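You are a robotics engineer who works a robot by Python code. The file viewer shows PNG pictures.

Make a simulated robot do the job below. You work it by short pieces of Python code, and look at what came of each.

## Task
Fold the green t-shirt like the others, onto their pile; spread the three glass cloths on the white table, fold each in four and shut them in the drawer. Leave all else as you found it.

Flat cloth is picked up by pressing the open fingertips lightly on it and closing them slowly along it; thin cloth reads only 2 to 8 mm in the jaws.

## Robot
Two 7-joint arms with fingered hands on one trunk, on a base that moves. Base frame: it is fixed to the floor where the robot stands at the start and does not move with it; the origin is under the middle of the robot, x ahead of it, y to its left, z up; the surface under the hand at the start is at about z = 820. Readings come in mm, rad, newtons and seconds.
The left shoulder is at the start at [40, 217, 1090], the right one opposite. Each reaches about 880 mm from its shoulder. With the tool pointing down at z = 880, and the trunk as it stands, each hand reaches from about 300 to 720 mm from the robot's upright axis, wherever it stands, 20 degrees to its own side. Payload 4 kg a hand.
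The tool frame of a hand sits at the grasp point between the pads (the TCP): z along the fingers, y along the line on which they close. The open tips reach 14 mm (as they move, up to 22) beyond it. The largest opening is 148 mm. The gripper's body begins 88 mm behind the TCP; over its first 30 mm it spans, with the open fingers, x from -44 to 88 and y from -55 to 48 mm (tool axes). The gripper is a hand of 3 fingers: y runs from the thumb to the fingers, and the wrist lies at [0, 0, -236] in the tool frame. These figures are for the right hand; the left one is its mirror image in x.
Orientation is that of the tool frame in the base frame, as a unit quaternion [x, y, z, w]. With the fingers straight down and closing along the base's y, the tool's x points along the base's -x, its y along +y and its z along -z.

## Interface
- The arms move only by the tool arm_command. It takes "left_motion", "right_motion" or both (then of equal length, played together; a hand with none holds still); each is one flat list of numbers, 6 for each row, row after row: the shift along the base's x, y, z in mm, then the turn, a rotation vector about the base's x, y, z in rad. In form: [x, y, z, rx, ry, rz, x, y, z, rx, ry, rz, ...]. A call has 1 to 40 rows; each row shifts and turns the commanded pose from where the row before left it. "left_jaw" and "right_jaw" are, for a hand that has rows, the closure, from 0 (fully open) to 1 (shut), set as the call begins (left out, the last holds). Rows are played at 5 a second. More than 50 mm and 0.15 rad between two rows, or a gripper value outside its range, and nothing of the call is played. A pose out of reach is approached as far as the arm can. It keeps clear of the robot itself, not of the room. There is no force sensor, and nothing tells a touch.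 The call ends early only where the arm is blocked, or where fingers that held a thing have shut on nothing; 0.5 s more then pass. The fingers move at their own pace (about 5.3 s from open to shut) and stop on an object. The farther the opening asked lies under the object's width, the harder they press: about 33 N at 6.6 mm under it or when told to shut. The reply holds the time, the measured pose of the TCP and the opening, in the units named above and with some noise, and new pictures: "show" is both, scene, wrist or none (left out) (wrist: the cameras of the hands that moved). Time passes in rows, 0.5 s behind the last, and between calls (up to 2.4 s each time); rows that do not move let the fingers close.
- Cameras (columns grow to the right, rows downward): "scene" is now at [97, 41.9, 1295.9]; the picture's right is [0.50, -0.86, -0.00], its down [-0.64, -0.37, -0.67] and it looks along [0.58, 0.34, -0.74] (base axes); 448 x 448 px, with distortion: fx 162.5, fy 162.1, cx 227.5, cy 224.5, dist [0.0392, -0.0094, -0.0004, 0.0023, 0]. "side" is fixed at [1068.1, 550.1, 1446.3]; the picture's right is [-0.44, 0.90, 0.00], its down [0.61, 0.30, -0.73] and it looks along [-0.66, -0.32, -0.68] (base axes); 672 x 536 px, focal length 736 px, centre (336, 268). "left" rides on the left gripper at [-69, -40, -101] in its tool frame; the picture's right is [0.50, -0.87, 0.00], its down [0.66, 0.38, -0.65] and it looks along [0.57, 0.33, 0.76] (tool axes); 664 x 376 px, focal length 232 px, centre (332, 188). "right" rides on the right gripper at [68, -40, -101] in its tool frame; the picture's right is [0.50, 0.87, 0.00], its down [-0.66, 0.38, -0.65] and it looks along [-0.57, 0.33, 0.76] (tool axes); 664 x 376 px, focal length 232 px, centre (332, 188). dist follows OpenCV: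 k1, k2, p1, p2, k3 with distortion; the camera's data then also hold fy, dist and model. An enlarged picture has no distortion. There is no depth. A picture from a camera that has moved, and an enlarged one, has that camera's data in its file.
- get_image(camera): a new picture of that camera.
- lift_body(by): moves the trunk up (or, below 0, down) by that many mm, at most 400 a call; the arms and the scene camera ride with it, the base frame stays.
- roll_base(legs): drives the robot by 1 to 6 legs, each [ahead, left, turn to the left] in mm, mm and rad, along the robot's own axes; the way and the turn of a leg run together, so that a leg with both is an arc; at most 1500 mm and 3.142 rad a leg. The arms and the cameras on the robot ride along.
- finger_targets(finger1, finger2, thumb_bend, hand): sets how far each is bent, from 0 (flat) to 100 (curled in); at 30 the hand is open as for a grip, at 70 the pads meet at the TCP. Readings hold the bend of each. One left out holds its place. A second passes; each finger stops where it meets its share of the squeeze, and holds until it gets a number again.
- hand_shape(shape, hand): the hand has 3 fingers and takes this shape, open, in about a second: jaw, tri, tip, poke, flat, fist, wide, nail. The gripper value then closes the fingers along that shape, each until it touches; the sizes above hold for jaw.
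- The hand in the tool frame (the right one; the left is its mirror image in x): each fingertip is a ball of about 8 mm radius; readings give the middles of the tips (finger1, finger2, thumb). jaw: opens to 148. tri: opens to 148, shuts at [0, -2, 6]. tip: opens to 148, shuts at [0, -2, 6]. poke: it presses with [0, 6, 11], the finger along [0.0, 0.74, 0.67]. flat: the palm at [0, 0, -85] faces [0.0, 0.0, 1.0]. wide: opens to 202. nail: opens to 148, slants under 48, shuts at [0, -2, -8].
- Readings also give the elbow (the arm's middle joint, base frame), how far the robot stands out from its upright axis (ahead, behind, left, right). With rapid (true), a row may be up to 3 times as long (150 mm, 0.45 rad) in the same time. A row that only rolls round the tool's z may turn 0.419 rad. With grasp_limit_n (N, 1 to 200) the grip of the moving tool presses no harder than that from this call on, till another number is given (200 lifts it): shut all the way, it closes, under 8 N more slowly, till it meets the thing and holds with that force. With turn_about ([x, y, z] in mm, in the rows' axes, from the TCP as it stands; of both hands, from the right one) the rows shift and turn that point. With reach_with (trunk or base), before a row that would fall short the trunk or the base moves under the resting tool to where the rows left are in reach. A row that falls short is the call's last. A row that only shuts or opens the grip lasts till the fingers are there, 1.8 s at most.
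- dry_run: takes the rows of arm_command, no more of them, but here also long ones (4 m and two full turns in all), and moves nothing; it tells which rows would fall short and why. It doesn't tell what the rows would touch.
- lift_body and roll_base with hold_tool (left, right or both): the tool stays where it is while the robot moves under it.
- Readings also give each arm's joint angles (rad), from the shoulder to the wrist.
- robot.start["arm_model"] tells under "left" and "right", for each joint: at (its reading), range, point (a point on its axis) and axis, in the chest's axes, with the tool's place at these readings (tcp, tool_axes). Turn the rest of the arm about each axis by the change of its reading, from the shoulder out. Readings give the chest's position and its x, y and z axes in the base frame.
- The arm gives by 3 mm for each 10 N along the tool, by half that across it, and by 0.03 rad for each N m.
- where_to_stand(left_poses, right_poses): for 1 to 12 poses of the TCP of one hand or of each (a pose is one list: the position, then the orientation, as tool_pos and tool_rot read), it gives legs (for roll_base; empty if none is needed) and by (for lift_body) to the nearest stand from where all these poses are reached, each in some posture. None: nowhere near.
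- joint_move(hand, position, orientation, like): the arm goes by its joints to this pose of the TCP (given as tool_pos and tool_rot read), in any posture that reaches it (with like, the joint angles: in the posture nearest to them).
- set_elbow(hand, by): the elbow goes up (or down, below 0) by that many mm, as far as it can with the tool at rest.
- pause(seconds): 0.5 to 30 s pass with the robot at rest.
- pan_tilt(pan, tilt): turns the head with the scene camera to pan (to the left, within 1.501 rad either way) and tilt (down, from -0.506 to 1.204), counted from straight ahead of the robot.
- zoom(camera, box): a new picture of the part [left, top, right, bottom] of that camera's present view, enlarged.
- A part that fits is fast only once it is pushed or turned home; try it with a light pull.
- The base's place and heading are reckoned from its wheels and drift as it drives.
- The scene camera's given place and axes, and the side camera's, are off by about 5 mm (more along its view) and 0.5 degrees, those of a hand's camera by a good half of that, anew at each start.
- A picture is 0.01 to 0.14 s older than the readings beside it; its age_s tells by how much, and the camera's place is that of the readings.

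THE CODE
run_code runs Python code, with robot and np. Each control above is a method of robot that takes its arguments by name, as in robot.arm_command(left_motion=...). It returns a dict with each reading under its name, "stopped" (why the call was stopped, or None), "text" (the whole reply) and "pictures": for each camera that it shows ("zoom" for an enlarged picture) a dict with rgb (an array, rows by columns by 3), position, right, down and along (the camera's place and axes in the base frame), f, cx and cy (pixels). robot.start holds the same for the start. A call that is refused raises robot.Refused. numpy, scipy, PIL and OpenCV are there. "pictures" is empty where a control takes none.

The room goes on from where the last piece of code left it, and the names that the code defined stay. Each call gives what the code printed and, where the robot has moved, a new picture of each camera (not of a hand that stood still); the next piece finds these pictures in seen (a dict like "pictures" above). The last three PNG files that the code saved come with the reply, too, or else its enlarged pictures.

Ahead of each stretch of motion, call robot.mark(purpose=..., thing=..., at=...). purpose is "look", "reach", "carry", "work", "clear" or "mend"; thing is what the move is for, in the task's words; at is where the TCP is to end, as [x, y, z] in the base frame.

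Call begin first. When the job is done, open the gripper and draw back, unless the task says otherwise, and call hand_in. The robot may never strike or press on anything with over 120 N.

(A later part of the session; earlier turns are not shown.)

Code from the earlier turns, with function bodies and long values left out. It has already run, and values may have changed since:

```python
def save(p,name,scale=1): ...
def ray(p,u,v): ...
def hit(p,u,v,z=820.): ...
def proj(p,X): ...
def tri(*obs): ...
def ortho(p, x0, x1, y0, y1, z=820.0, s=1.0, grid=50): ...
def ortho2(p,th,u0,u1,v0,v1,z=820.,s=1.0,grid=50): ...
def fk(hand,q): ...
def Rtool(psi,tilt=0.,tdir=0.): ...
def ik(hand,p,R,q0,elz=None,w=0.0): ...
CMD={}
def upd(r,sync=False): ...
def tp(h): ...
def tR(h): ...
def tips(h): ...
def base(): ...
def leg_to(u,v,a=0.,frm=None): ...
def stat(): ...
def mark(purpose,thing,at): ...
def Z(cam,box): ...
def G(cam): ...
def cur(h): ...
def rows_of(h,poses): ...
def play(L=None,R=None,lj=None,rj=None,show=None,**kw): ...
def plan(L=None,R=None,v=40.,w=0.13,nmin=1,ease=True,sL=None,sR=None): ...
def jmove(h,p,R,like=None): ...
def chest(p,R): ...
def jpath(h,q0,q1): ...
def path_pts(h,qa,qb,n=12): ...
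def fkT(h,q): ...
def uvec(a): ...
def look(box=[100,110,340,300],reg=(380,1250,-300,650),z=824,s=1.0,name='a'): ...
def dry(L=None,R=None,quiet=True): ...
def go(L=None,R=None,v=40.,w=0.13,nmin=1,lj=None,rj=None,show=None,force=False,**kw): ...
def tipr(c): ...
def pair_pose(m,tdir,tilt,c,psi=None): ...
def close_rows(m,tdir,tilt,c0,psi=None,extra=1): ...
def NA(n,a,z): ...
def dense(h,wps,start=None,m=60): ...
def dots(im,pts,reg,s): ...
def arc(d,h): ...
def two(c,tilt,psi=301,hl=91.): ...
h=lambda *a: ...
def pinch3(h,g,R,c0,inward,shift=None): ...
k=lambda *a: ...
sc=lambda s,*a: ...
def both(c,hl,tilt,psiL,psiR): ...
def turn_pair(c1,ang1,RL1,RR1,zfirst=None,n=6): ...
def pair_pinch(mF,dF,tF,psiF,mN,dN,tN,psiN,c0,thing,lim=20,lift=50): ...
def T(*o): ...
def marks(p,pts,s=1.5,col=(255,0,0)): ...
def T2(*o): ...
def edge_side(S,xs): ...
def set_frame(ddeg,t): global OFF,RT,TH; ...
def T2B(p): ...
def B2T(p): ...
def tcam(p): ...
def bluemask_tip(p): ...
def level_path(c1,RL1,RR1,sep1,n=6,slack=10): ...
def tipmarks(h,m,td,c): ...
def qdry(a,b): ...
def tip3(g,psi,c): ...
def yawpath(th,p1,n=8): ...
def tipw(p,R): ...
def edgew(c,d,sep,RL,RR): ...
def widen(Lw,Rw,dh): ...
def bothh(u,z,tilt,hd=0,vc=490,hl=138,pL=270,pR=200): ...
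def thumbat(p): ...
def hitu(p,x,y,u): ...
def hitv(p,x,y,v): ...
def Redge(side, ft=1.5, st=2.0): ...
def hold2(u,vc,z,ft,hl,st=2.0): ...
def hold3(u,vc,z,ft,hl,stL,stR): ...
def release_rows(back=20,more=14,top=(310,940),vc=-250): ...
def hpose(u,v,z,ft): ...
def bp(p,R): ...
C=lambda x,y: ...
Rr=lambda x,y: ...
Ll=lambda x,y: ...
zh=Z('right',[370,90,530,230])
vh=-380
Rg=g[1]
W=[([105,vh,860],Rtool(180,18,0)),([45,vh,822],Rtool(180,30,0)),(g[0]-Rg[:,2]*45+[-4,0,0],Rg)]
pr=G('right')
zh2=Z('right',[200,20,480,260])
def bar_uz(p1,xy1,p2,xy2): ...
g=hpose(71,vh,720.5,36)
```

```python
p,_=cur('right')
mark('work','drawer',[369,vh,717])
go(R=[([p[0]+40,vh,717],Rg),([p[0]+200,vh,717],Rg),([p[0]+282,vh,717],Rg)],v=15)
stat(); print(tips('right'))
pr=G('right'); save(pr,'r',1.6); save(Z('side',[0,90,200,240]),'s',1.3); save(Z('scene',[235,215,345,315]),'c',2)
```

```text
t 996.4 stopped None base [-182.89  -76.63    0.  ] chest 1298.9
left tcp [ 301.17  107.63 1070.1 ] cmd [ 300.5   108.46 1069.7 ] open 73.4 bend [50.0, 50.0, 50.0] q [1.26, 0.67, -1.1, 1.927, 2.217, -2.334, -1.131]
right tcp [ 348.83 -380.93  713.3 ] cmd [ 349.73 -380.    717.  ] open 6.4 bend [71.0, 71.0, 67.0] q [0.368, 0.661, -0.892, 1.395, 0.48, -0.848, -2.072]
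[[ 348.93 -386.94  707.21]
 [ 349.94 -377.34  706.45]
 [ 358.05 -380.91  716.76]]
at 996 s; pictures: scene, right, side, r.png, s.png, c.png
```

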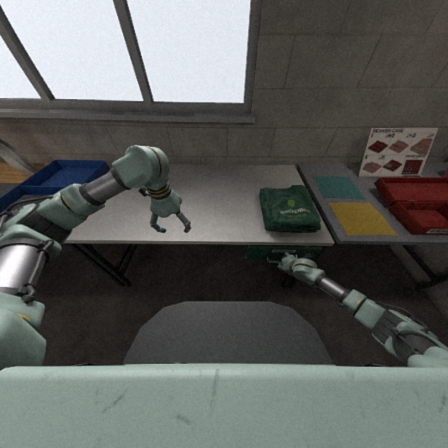

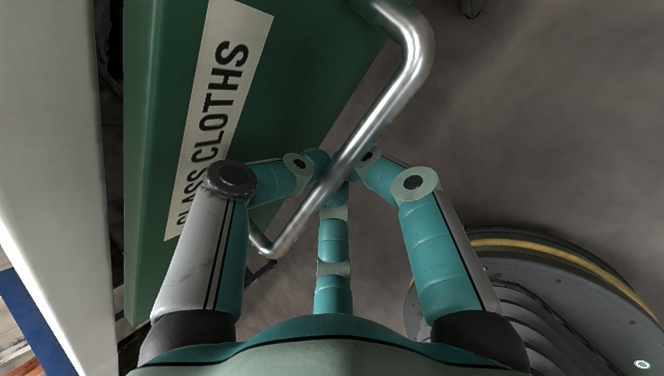

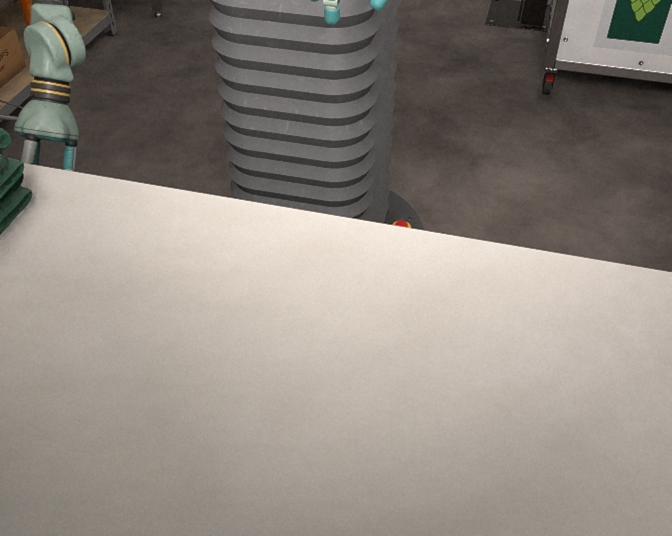

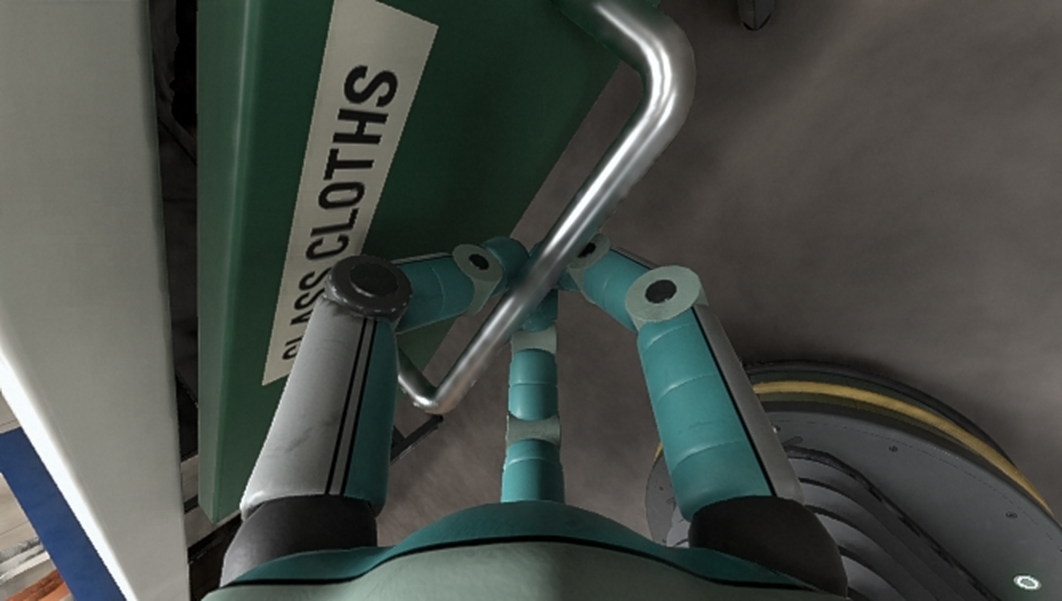

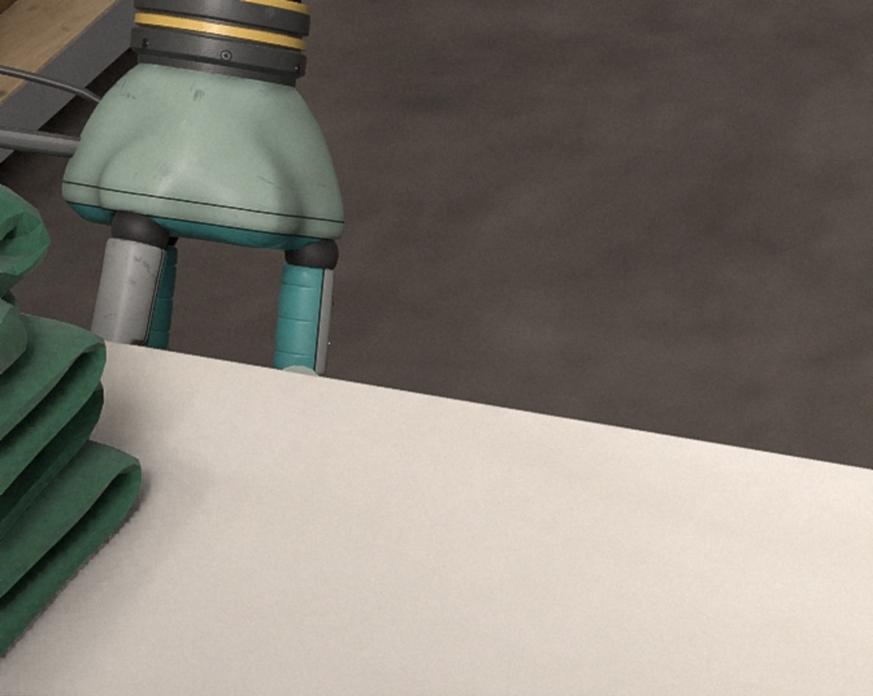

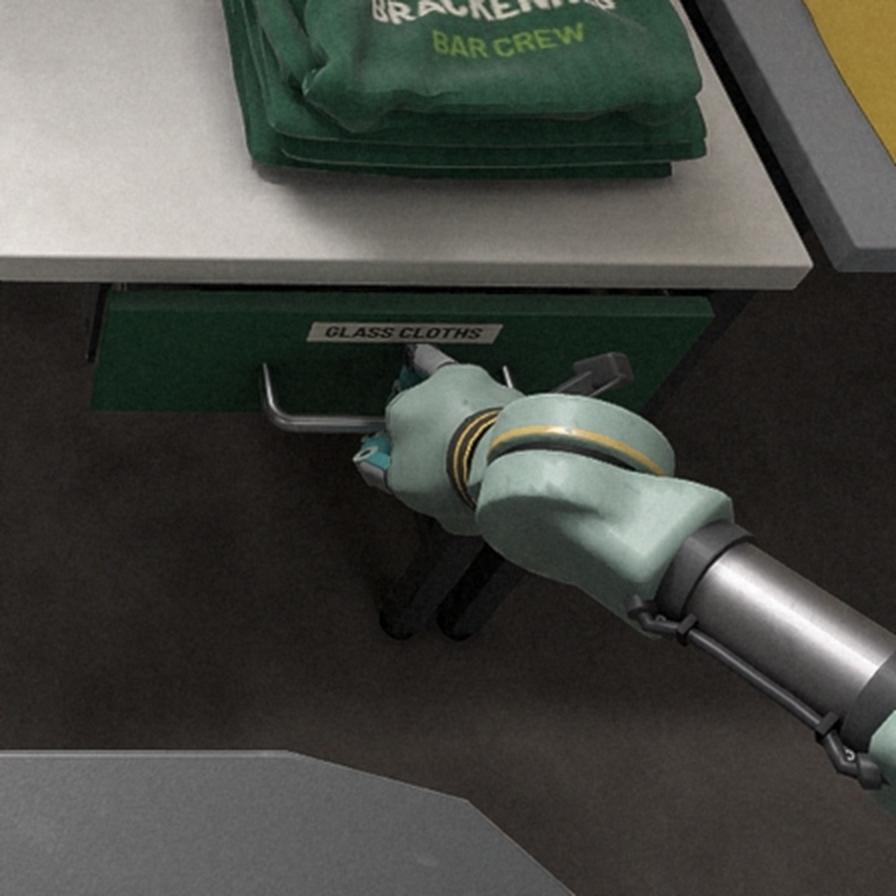

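```python
def barpos():
    p=G('right'); return p
go(R=[([368,vh,716],Rg)],v=4); print(tp('right'),B2T(CMD['right'][0]),tips('right')[0])
p0=G('right')
for k in range(4):
    c=B2T(CMD['right'][0]); 
    play(None,[(c+[1.5,0,0],Rg),(c+[3,0,0],Rg)])
    t=tp('right'); c=B2T(CMD['right'][0]); print(k,t,c,(c-t).round(1))
    if c[0]-t[0]>2.0 or c[2]-t[2]>5.5: break
pr=G('right'); save(p0,'r0',1.6); save(pr,'r',1.6); save(Z('scene',[235,215,345,315]),'c',2)
```

```text
[ 367.49 -380.97  713.2 ] [ 368. -380.  716.] [ 368.09 -386.48  706.24]
0 [ 370.13 -380.91  713.1 ] [ 371. -380.  716.] [0.9 0.9 2.9]
1 [ 371.6  -380.65  712.7 ] [ 374. -380.  716.] [2.4 0.7 3.3]
at 1000 s; pictures: scene, right, side, r0.png, r.png, c.png
```

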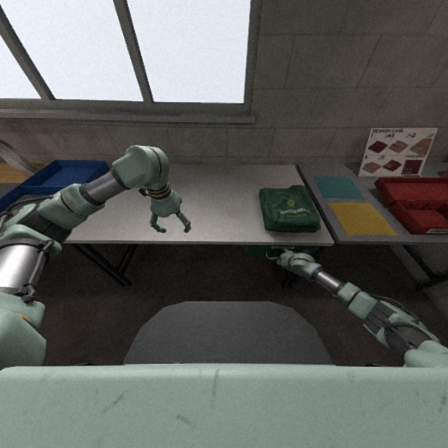

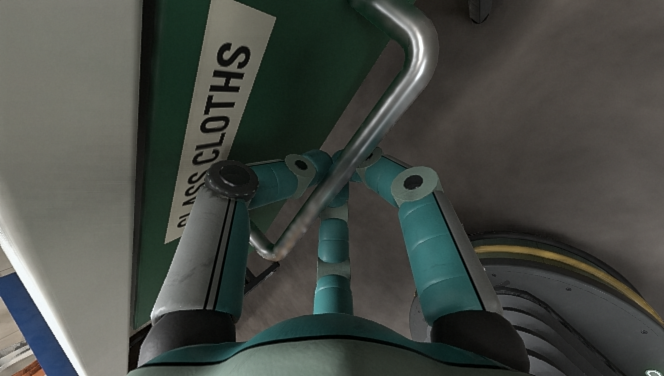

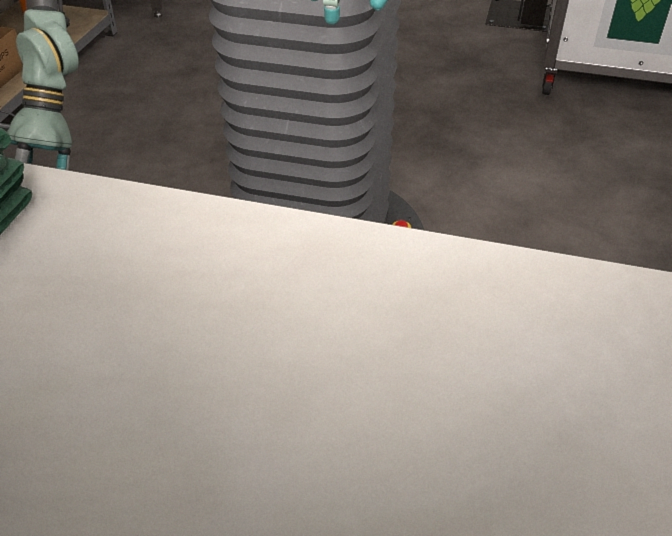

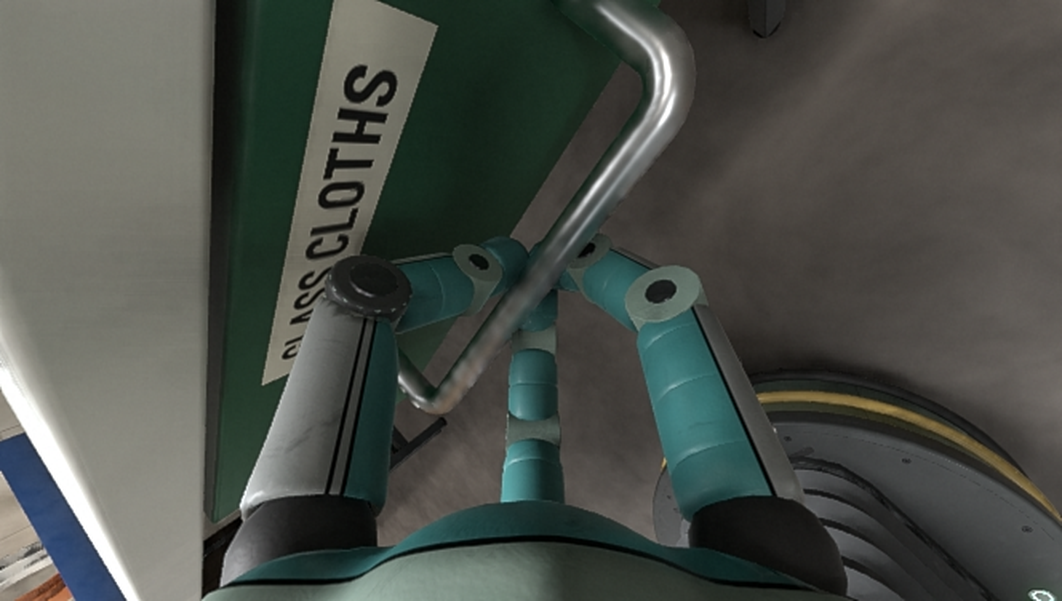

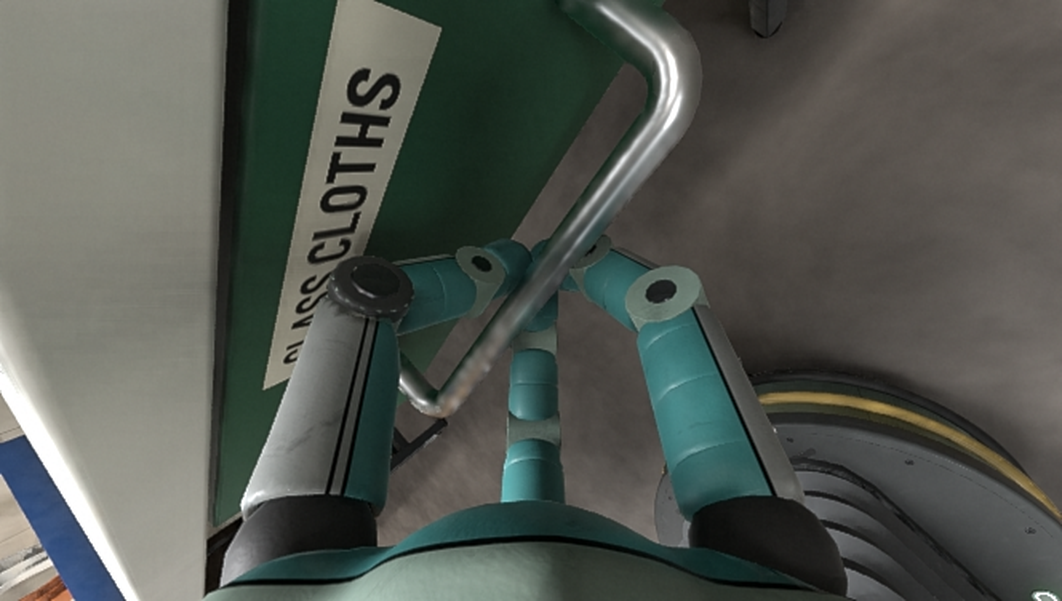

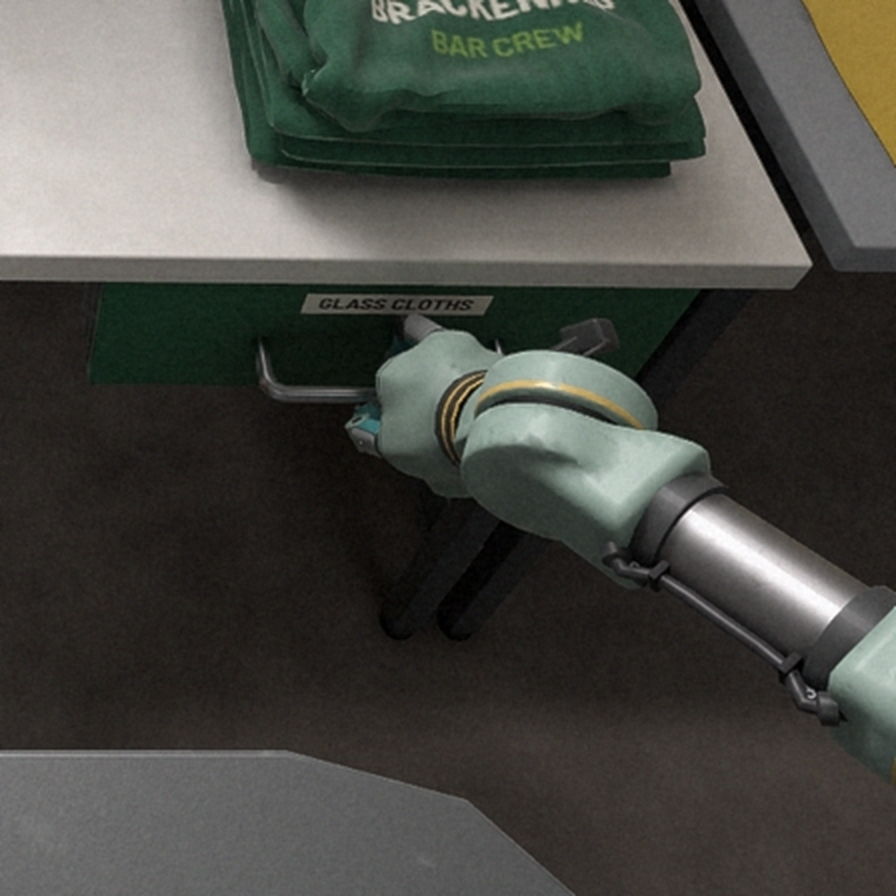

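```python
mark('clear','drawer',[270,-330,900])
c=B2T(CMD['right'][0]); e=np.array([367,vh,716.])
n=8
play(None,[(c+(e-c)*min(1,(i+1)/4),Rg) for i in range(n)],rj=0.74)
print(tp('right'),tips('right'))
go(R=[(e-Rg[:,2]*22,Rg),(e-Rg[:,2]*55,Rg)],v=10)
save(G('right'),'r0',1.6)
go(R=[([300,-365,820],Rtool(180,26,0)),([270,-330,900],Rtool(180,12,0))],v=32,rj=0.2)
stat()
save(Z('scene',[215,165,365,315]),'c',2); save(Z('right',[0,0,400,300]),'r',1.6)
```

```text
[ 366.42 -379.47  716.1 ] [[ 358.47 -403.    702.96]
 [ 357.97 -356.8   702.95]
 [ 391.05 -379.41  726.25]]
t 1005.3 stopped None base [-182.99  -76.61    0.  ] chest 1298.2
left tcp [ 300.68  108.32 1070.5 ] cmd [ 300.5   108.46 1069.7 ] open 73.4 bend [50.0, 50.0, 50.0] q [1.262, 0.668, -1.1, 1.925, 2.218, -2.334, -1.131]
right tcp [ 269.43 -330.16  900.2 ] cmd [ 270. -330.  900.] open 116.3 bend [38.0, 38.0, 39.0] q [0.689, 0.817, -0.934, 2.018, 1.504, -1.979, -1.541]
at 1005 s; pictures: scene, right, side, r0.png, c.png, r.png
```

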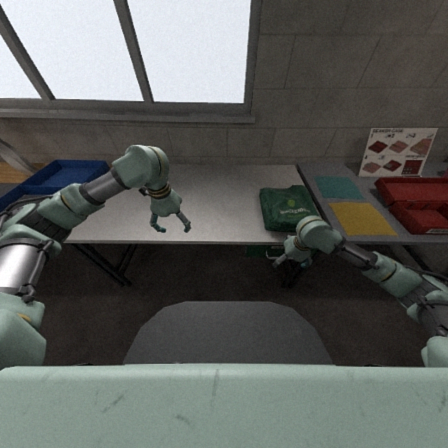

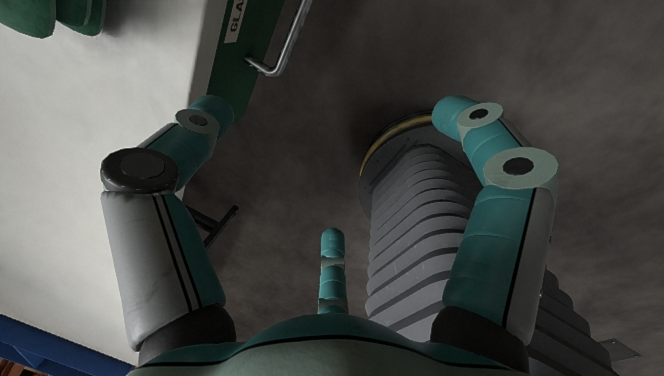

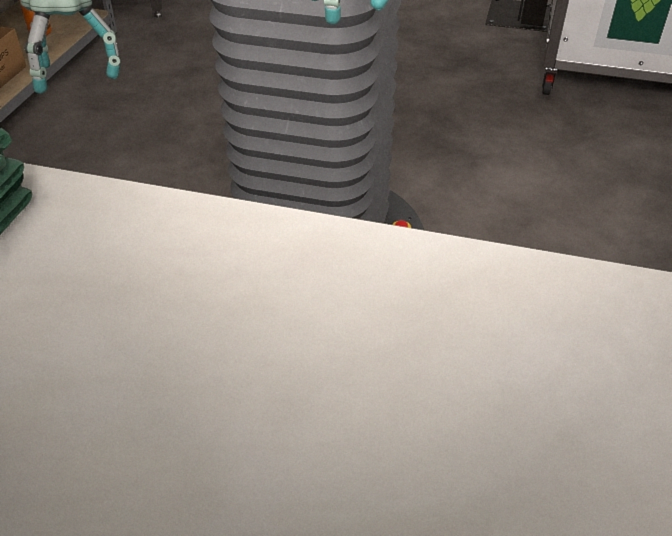

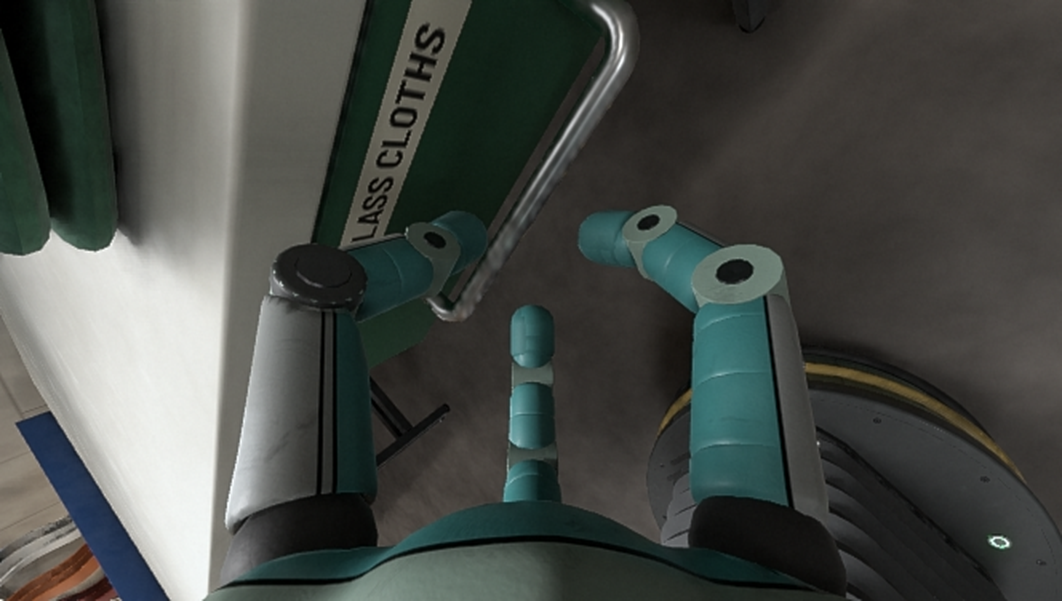

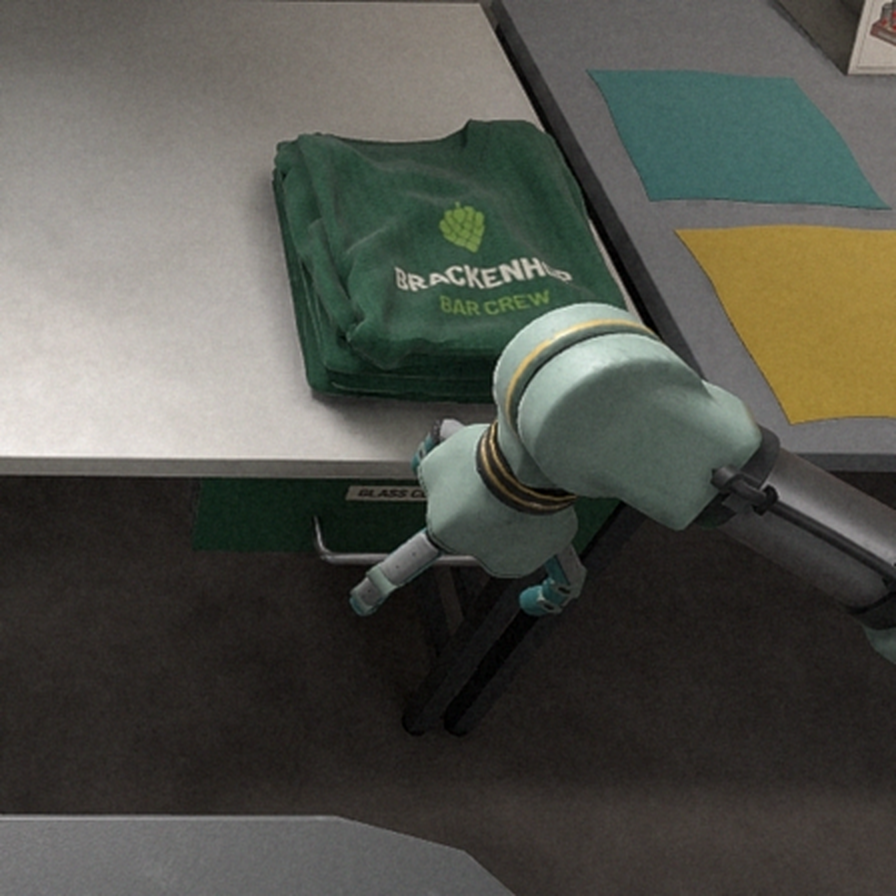

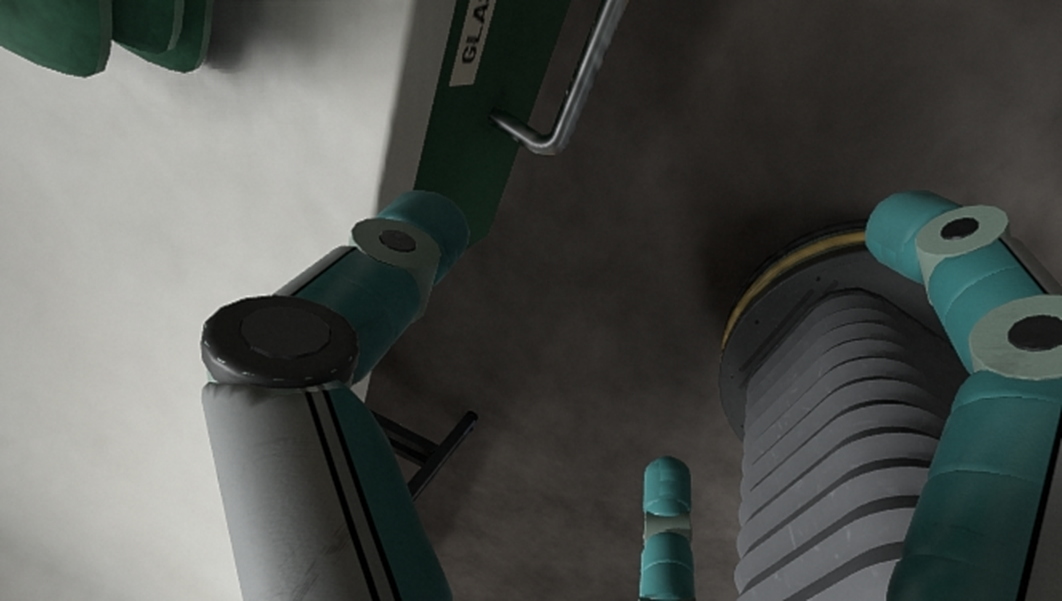

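```python
zr=Z('right',[200,0,360,130]); save(zr,'r',1.6)
pr=G('right')
for z in (719,725): print(z,hit(pr,272,73,z).round(1))
save(Z('scene',[40,140,400,330]),'c',2.2); save(Z('left',[380,120,664,376]),'l',1.6)
```

```text
719 [ 371.1 -298.1  719. ]
725 [ 369.4 -300.2  725. ]
at 1005 s; pictures: r.png, c.png, l.png
```

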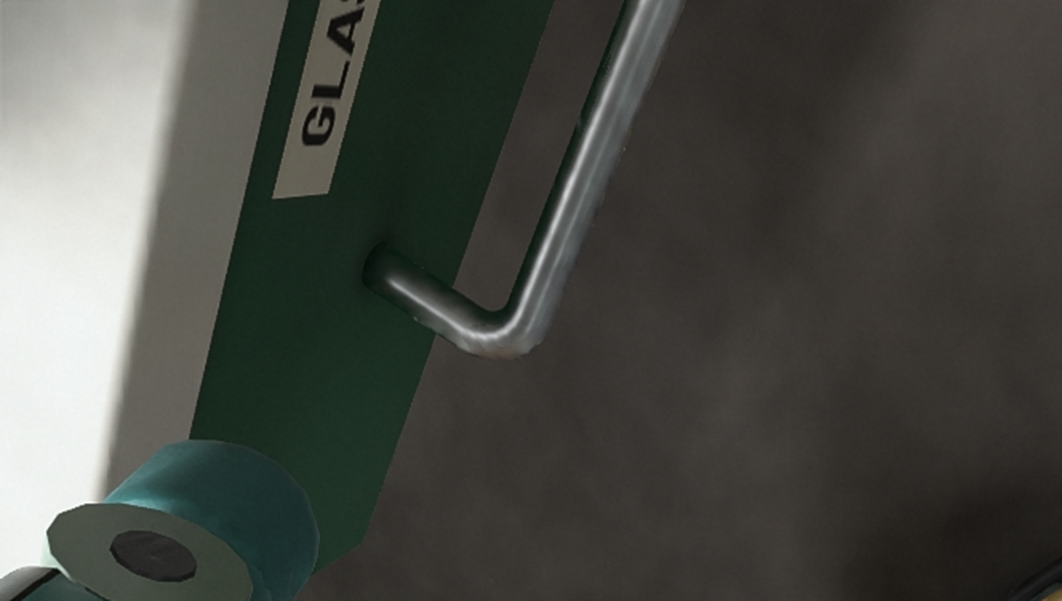

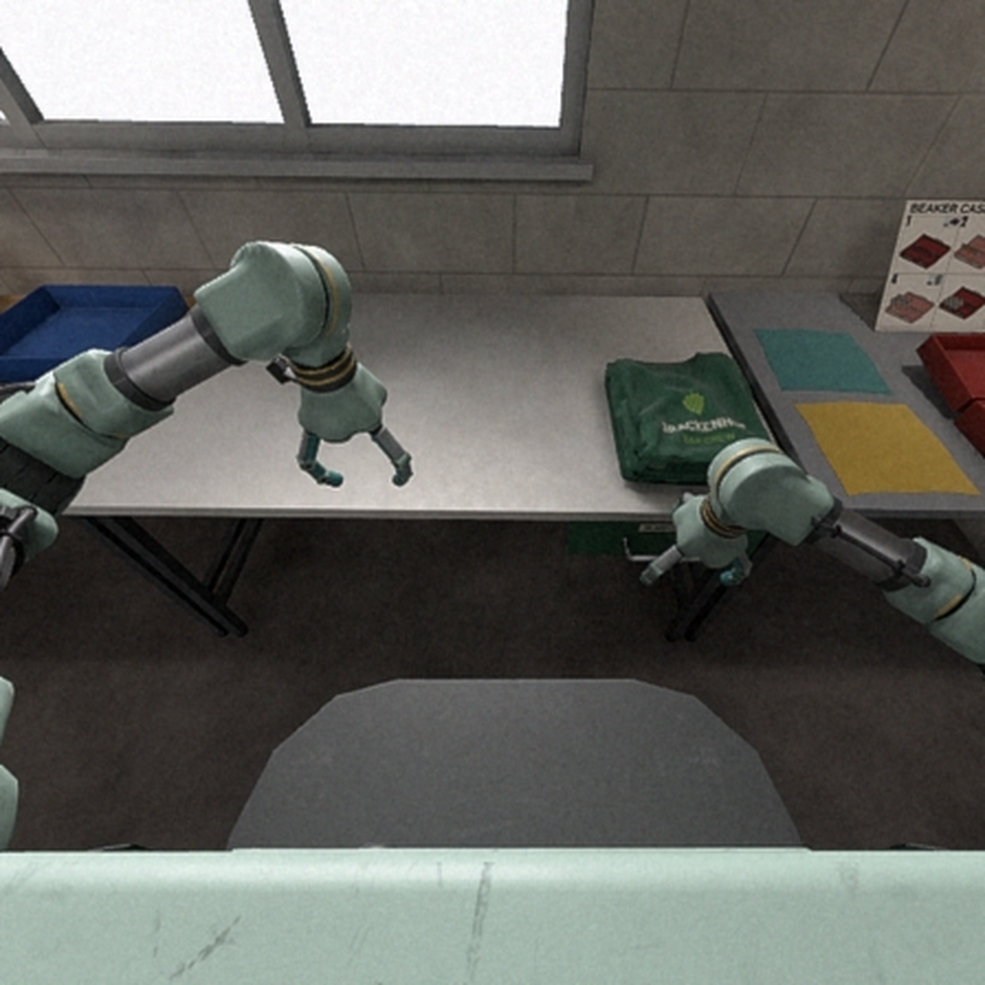

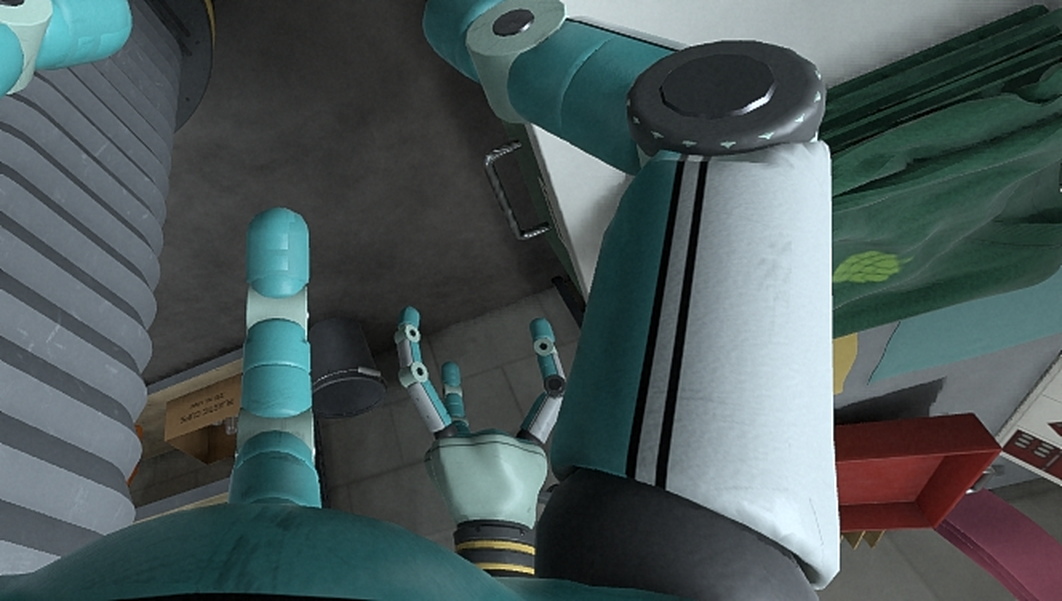

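Request:
hand_in()

```text
Handed in.
```

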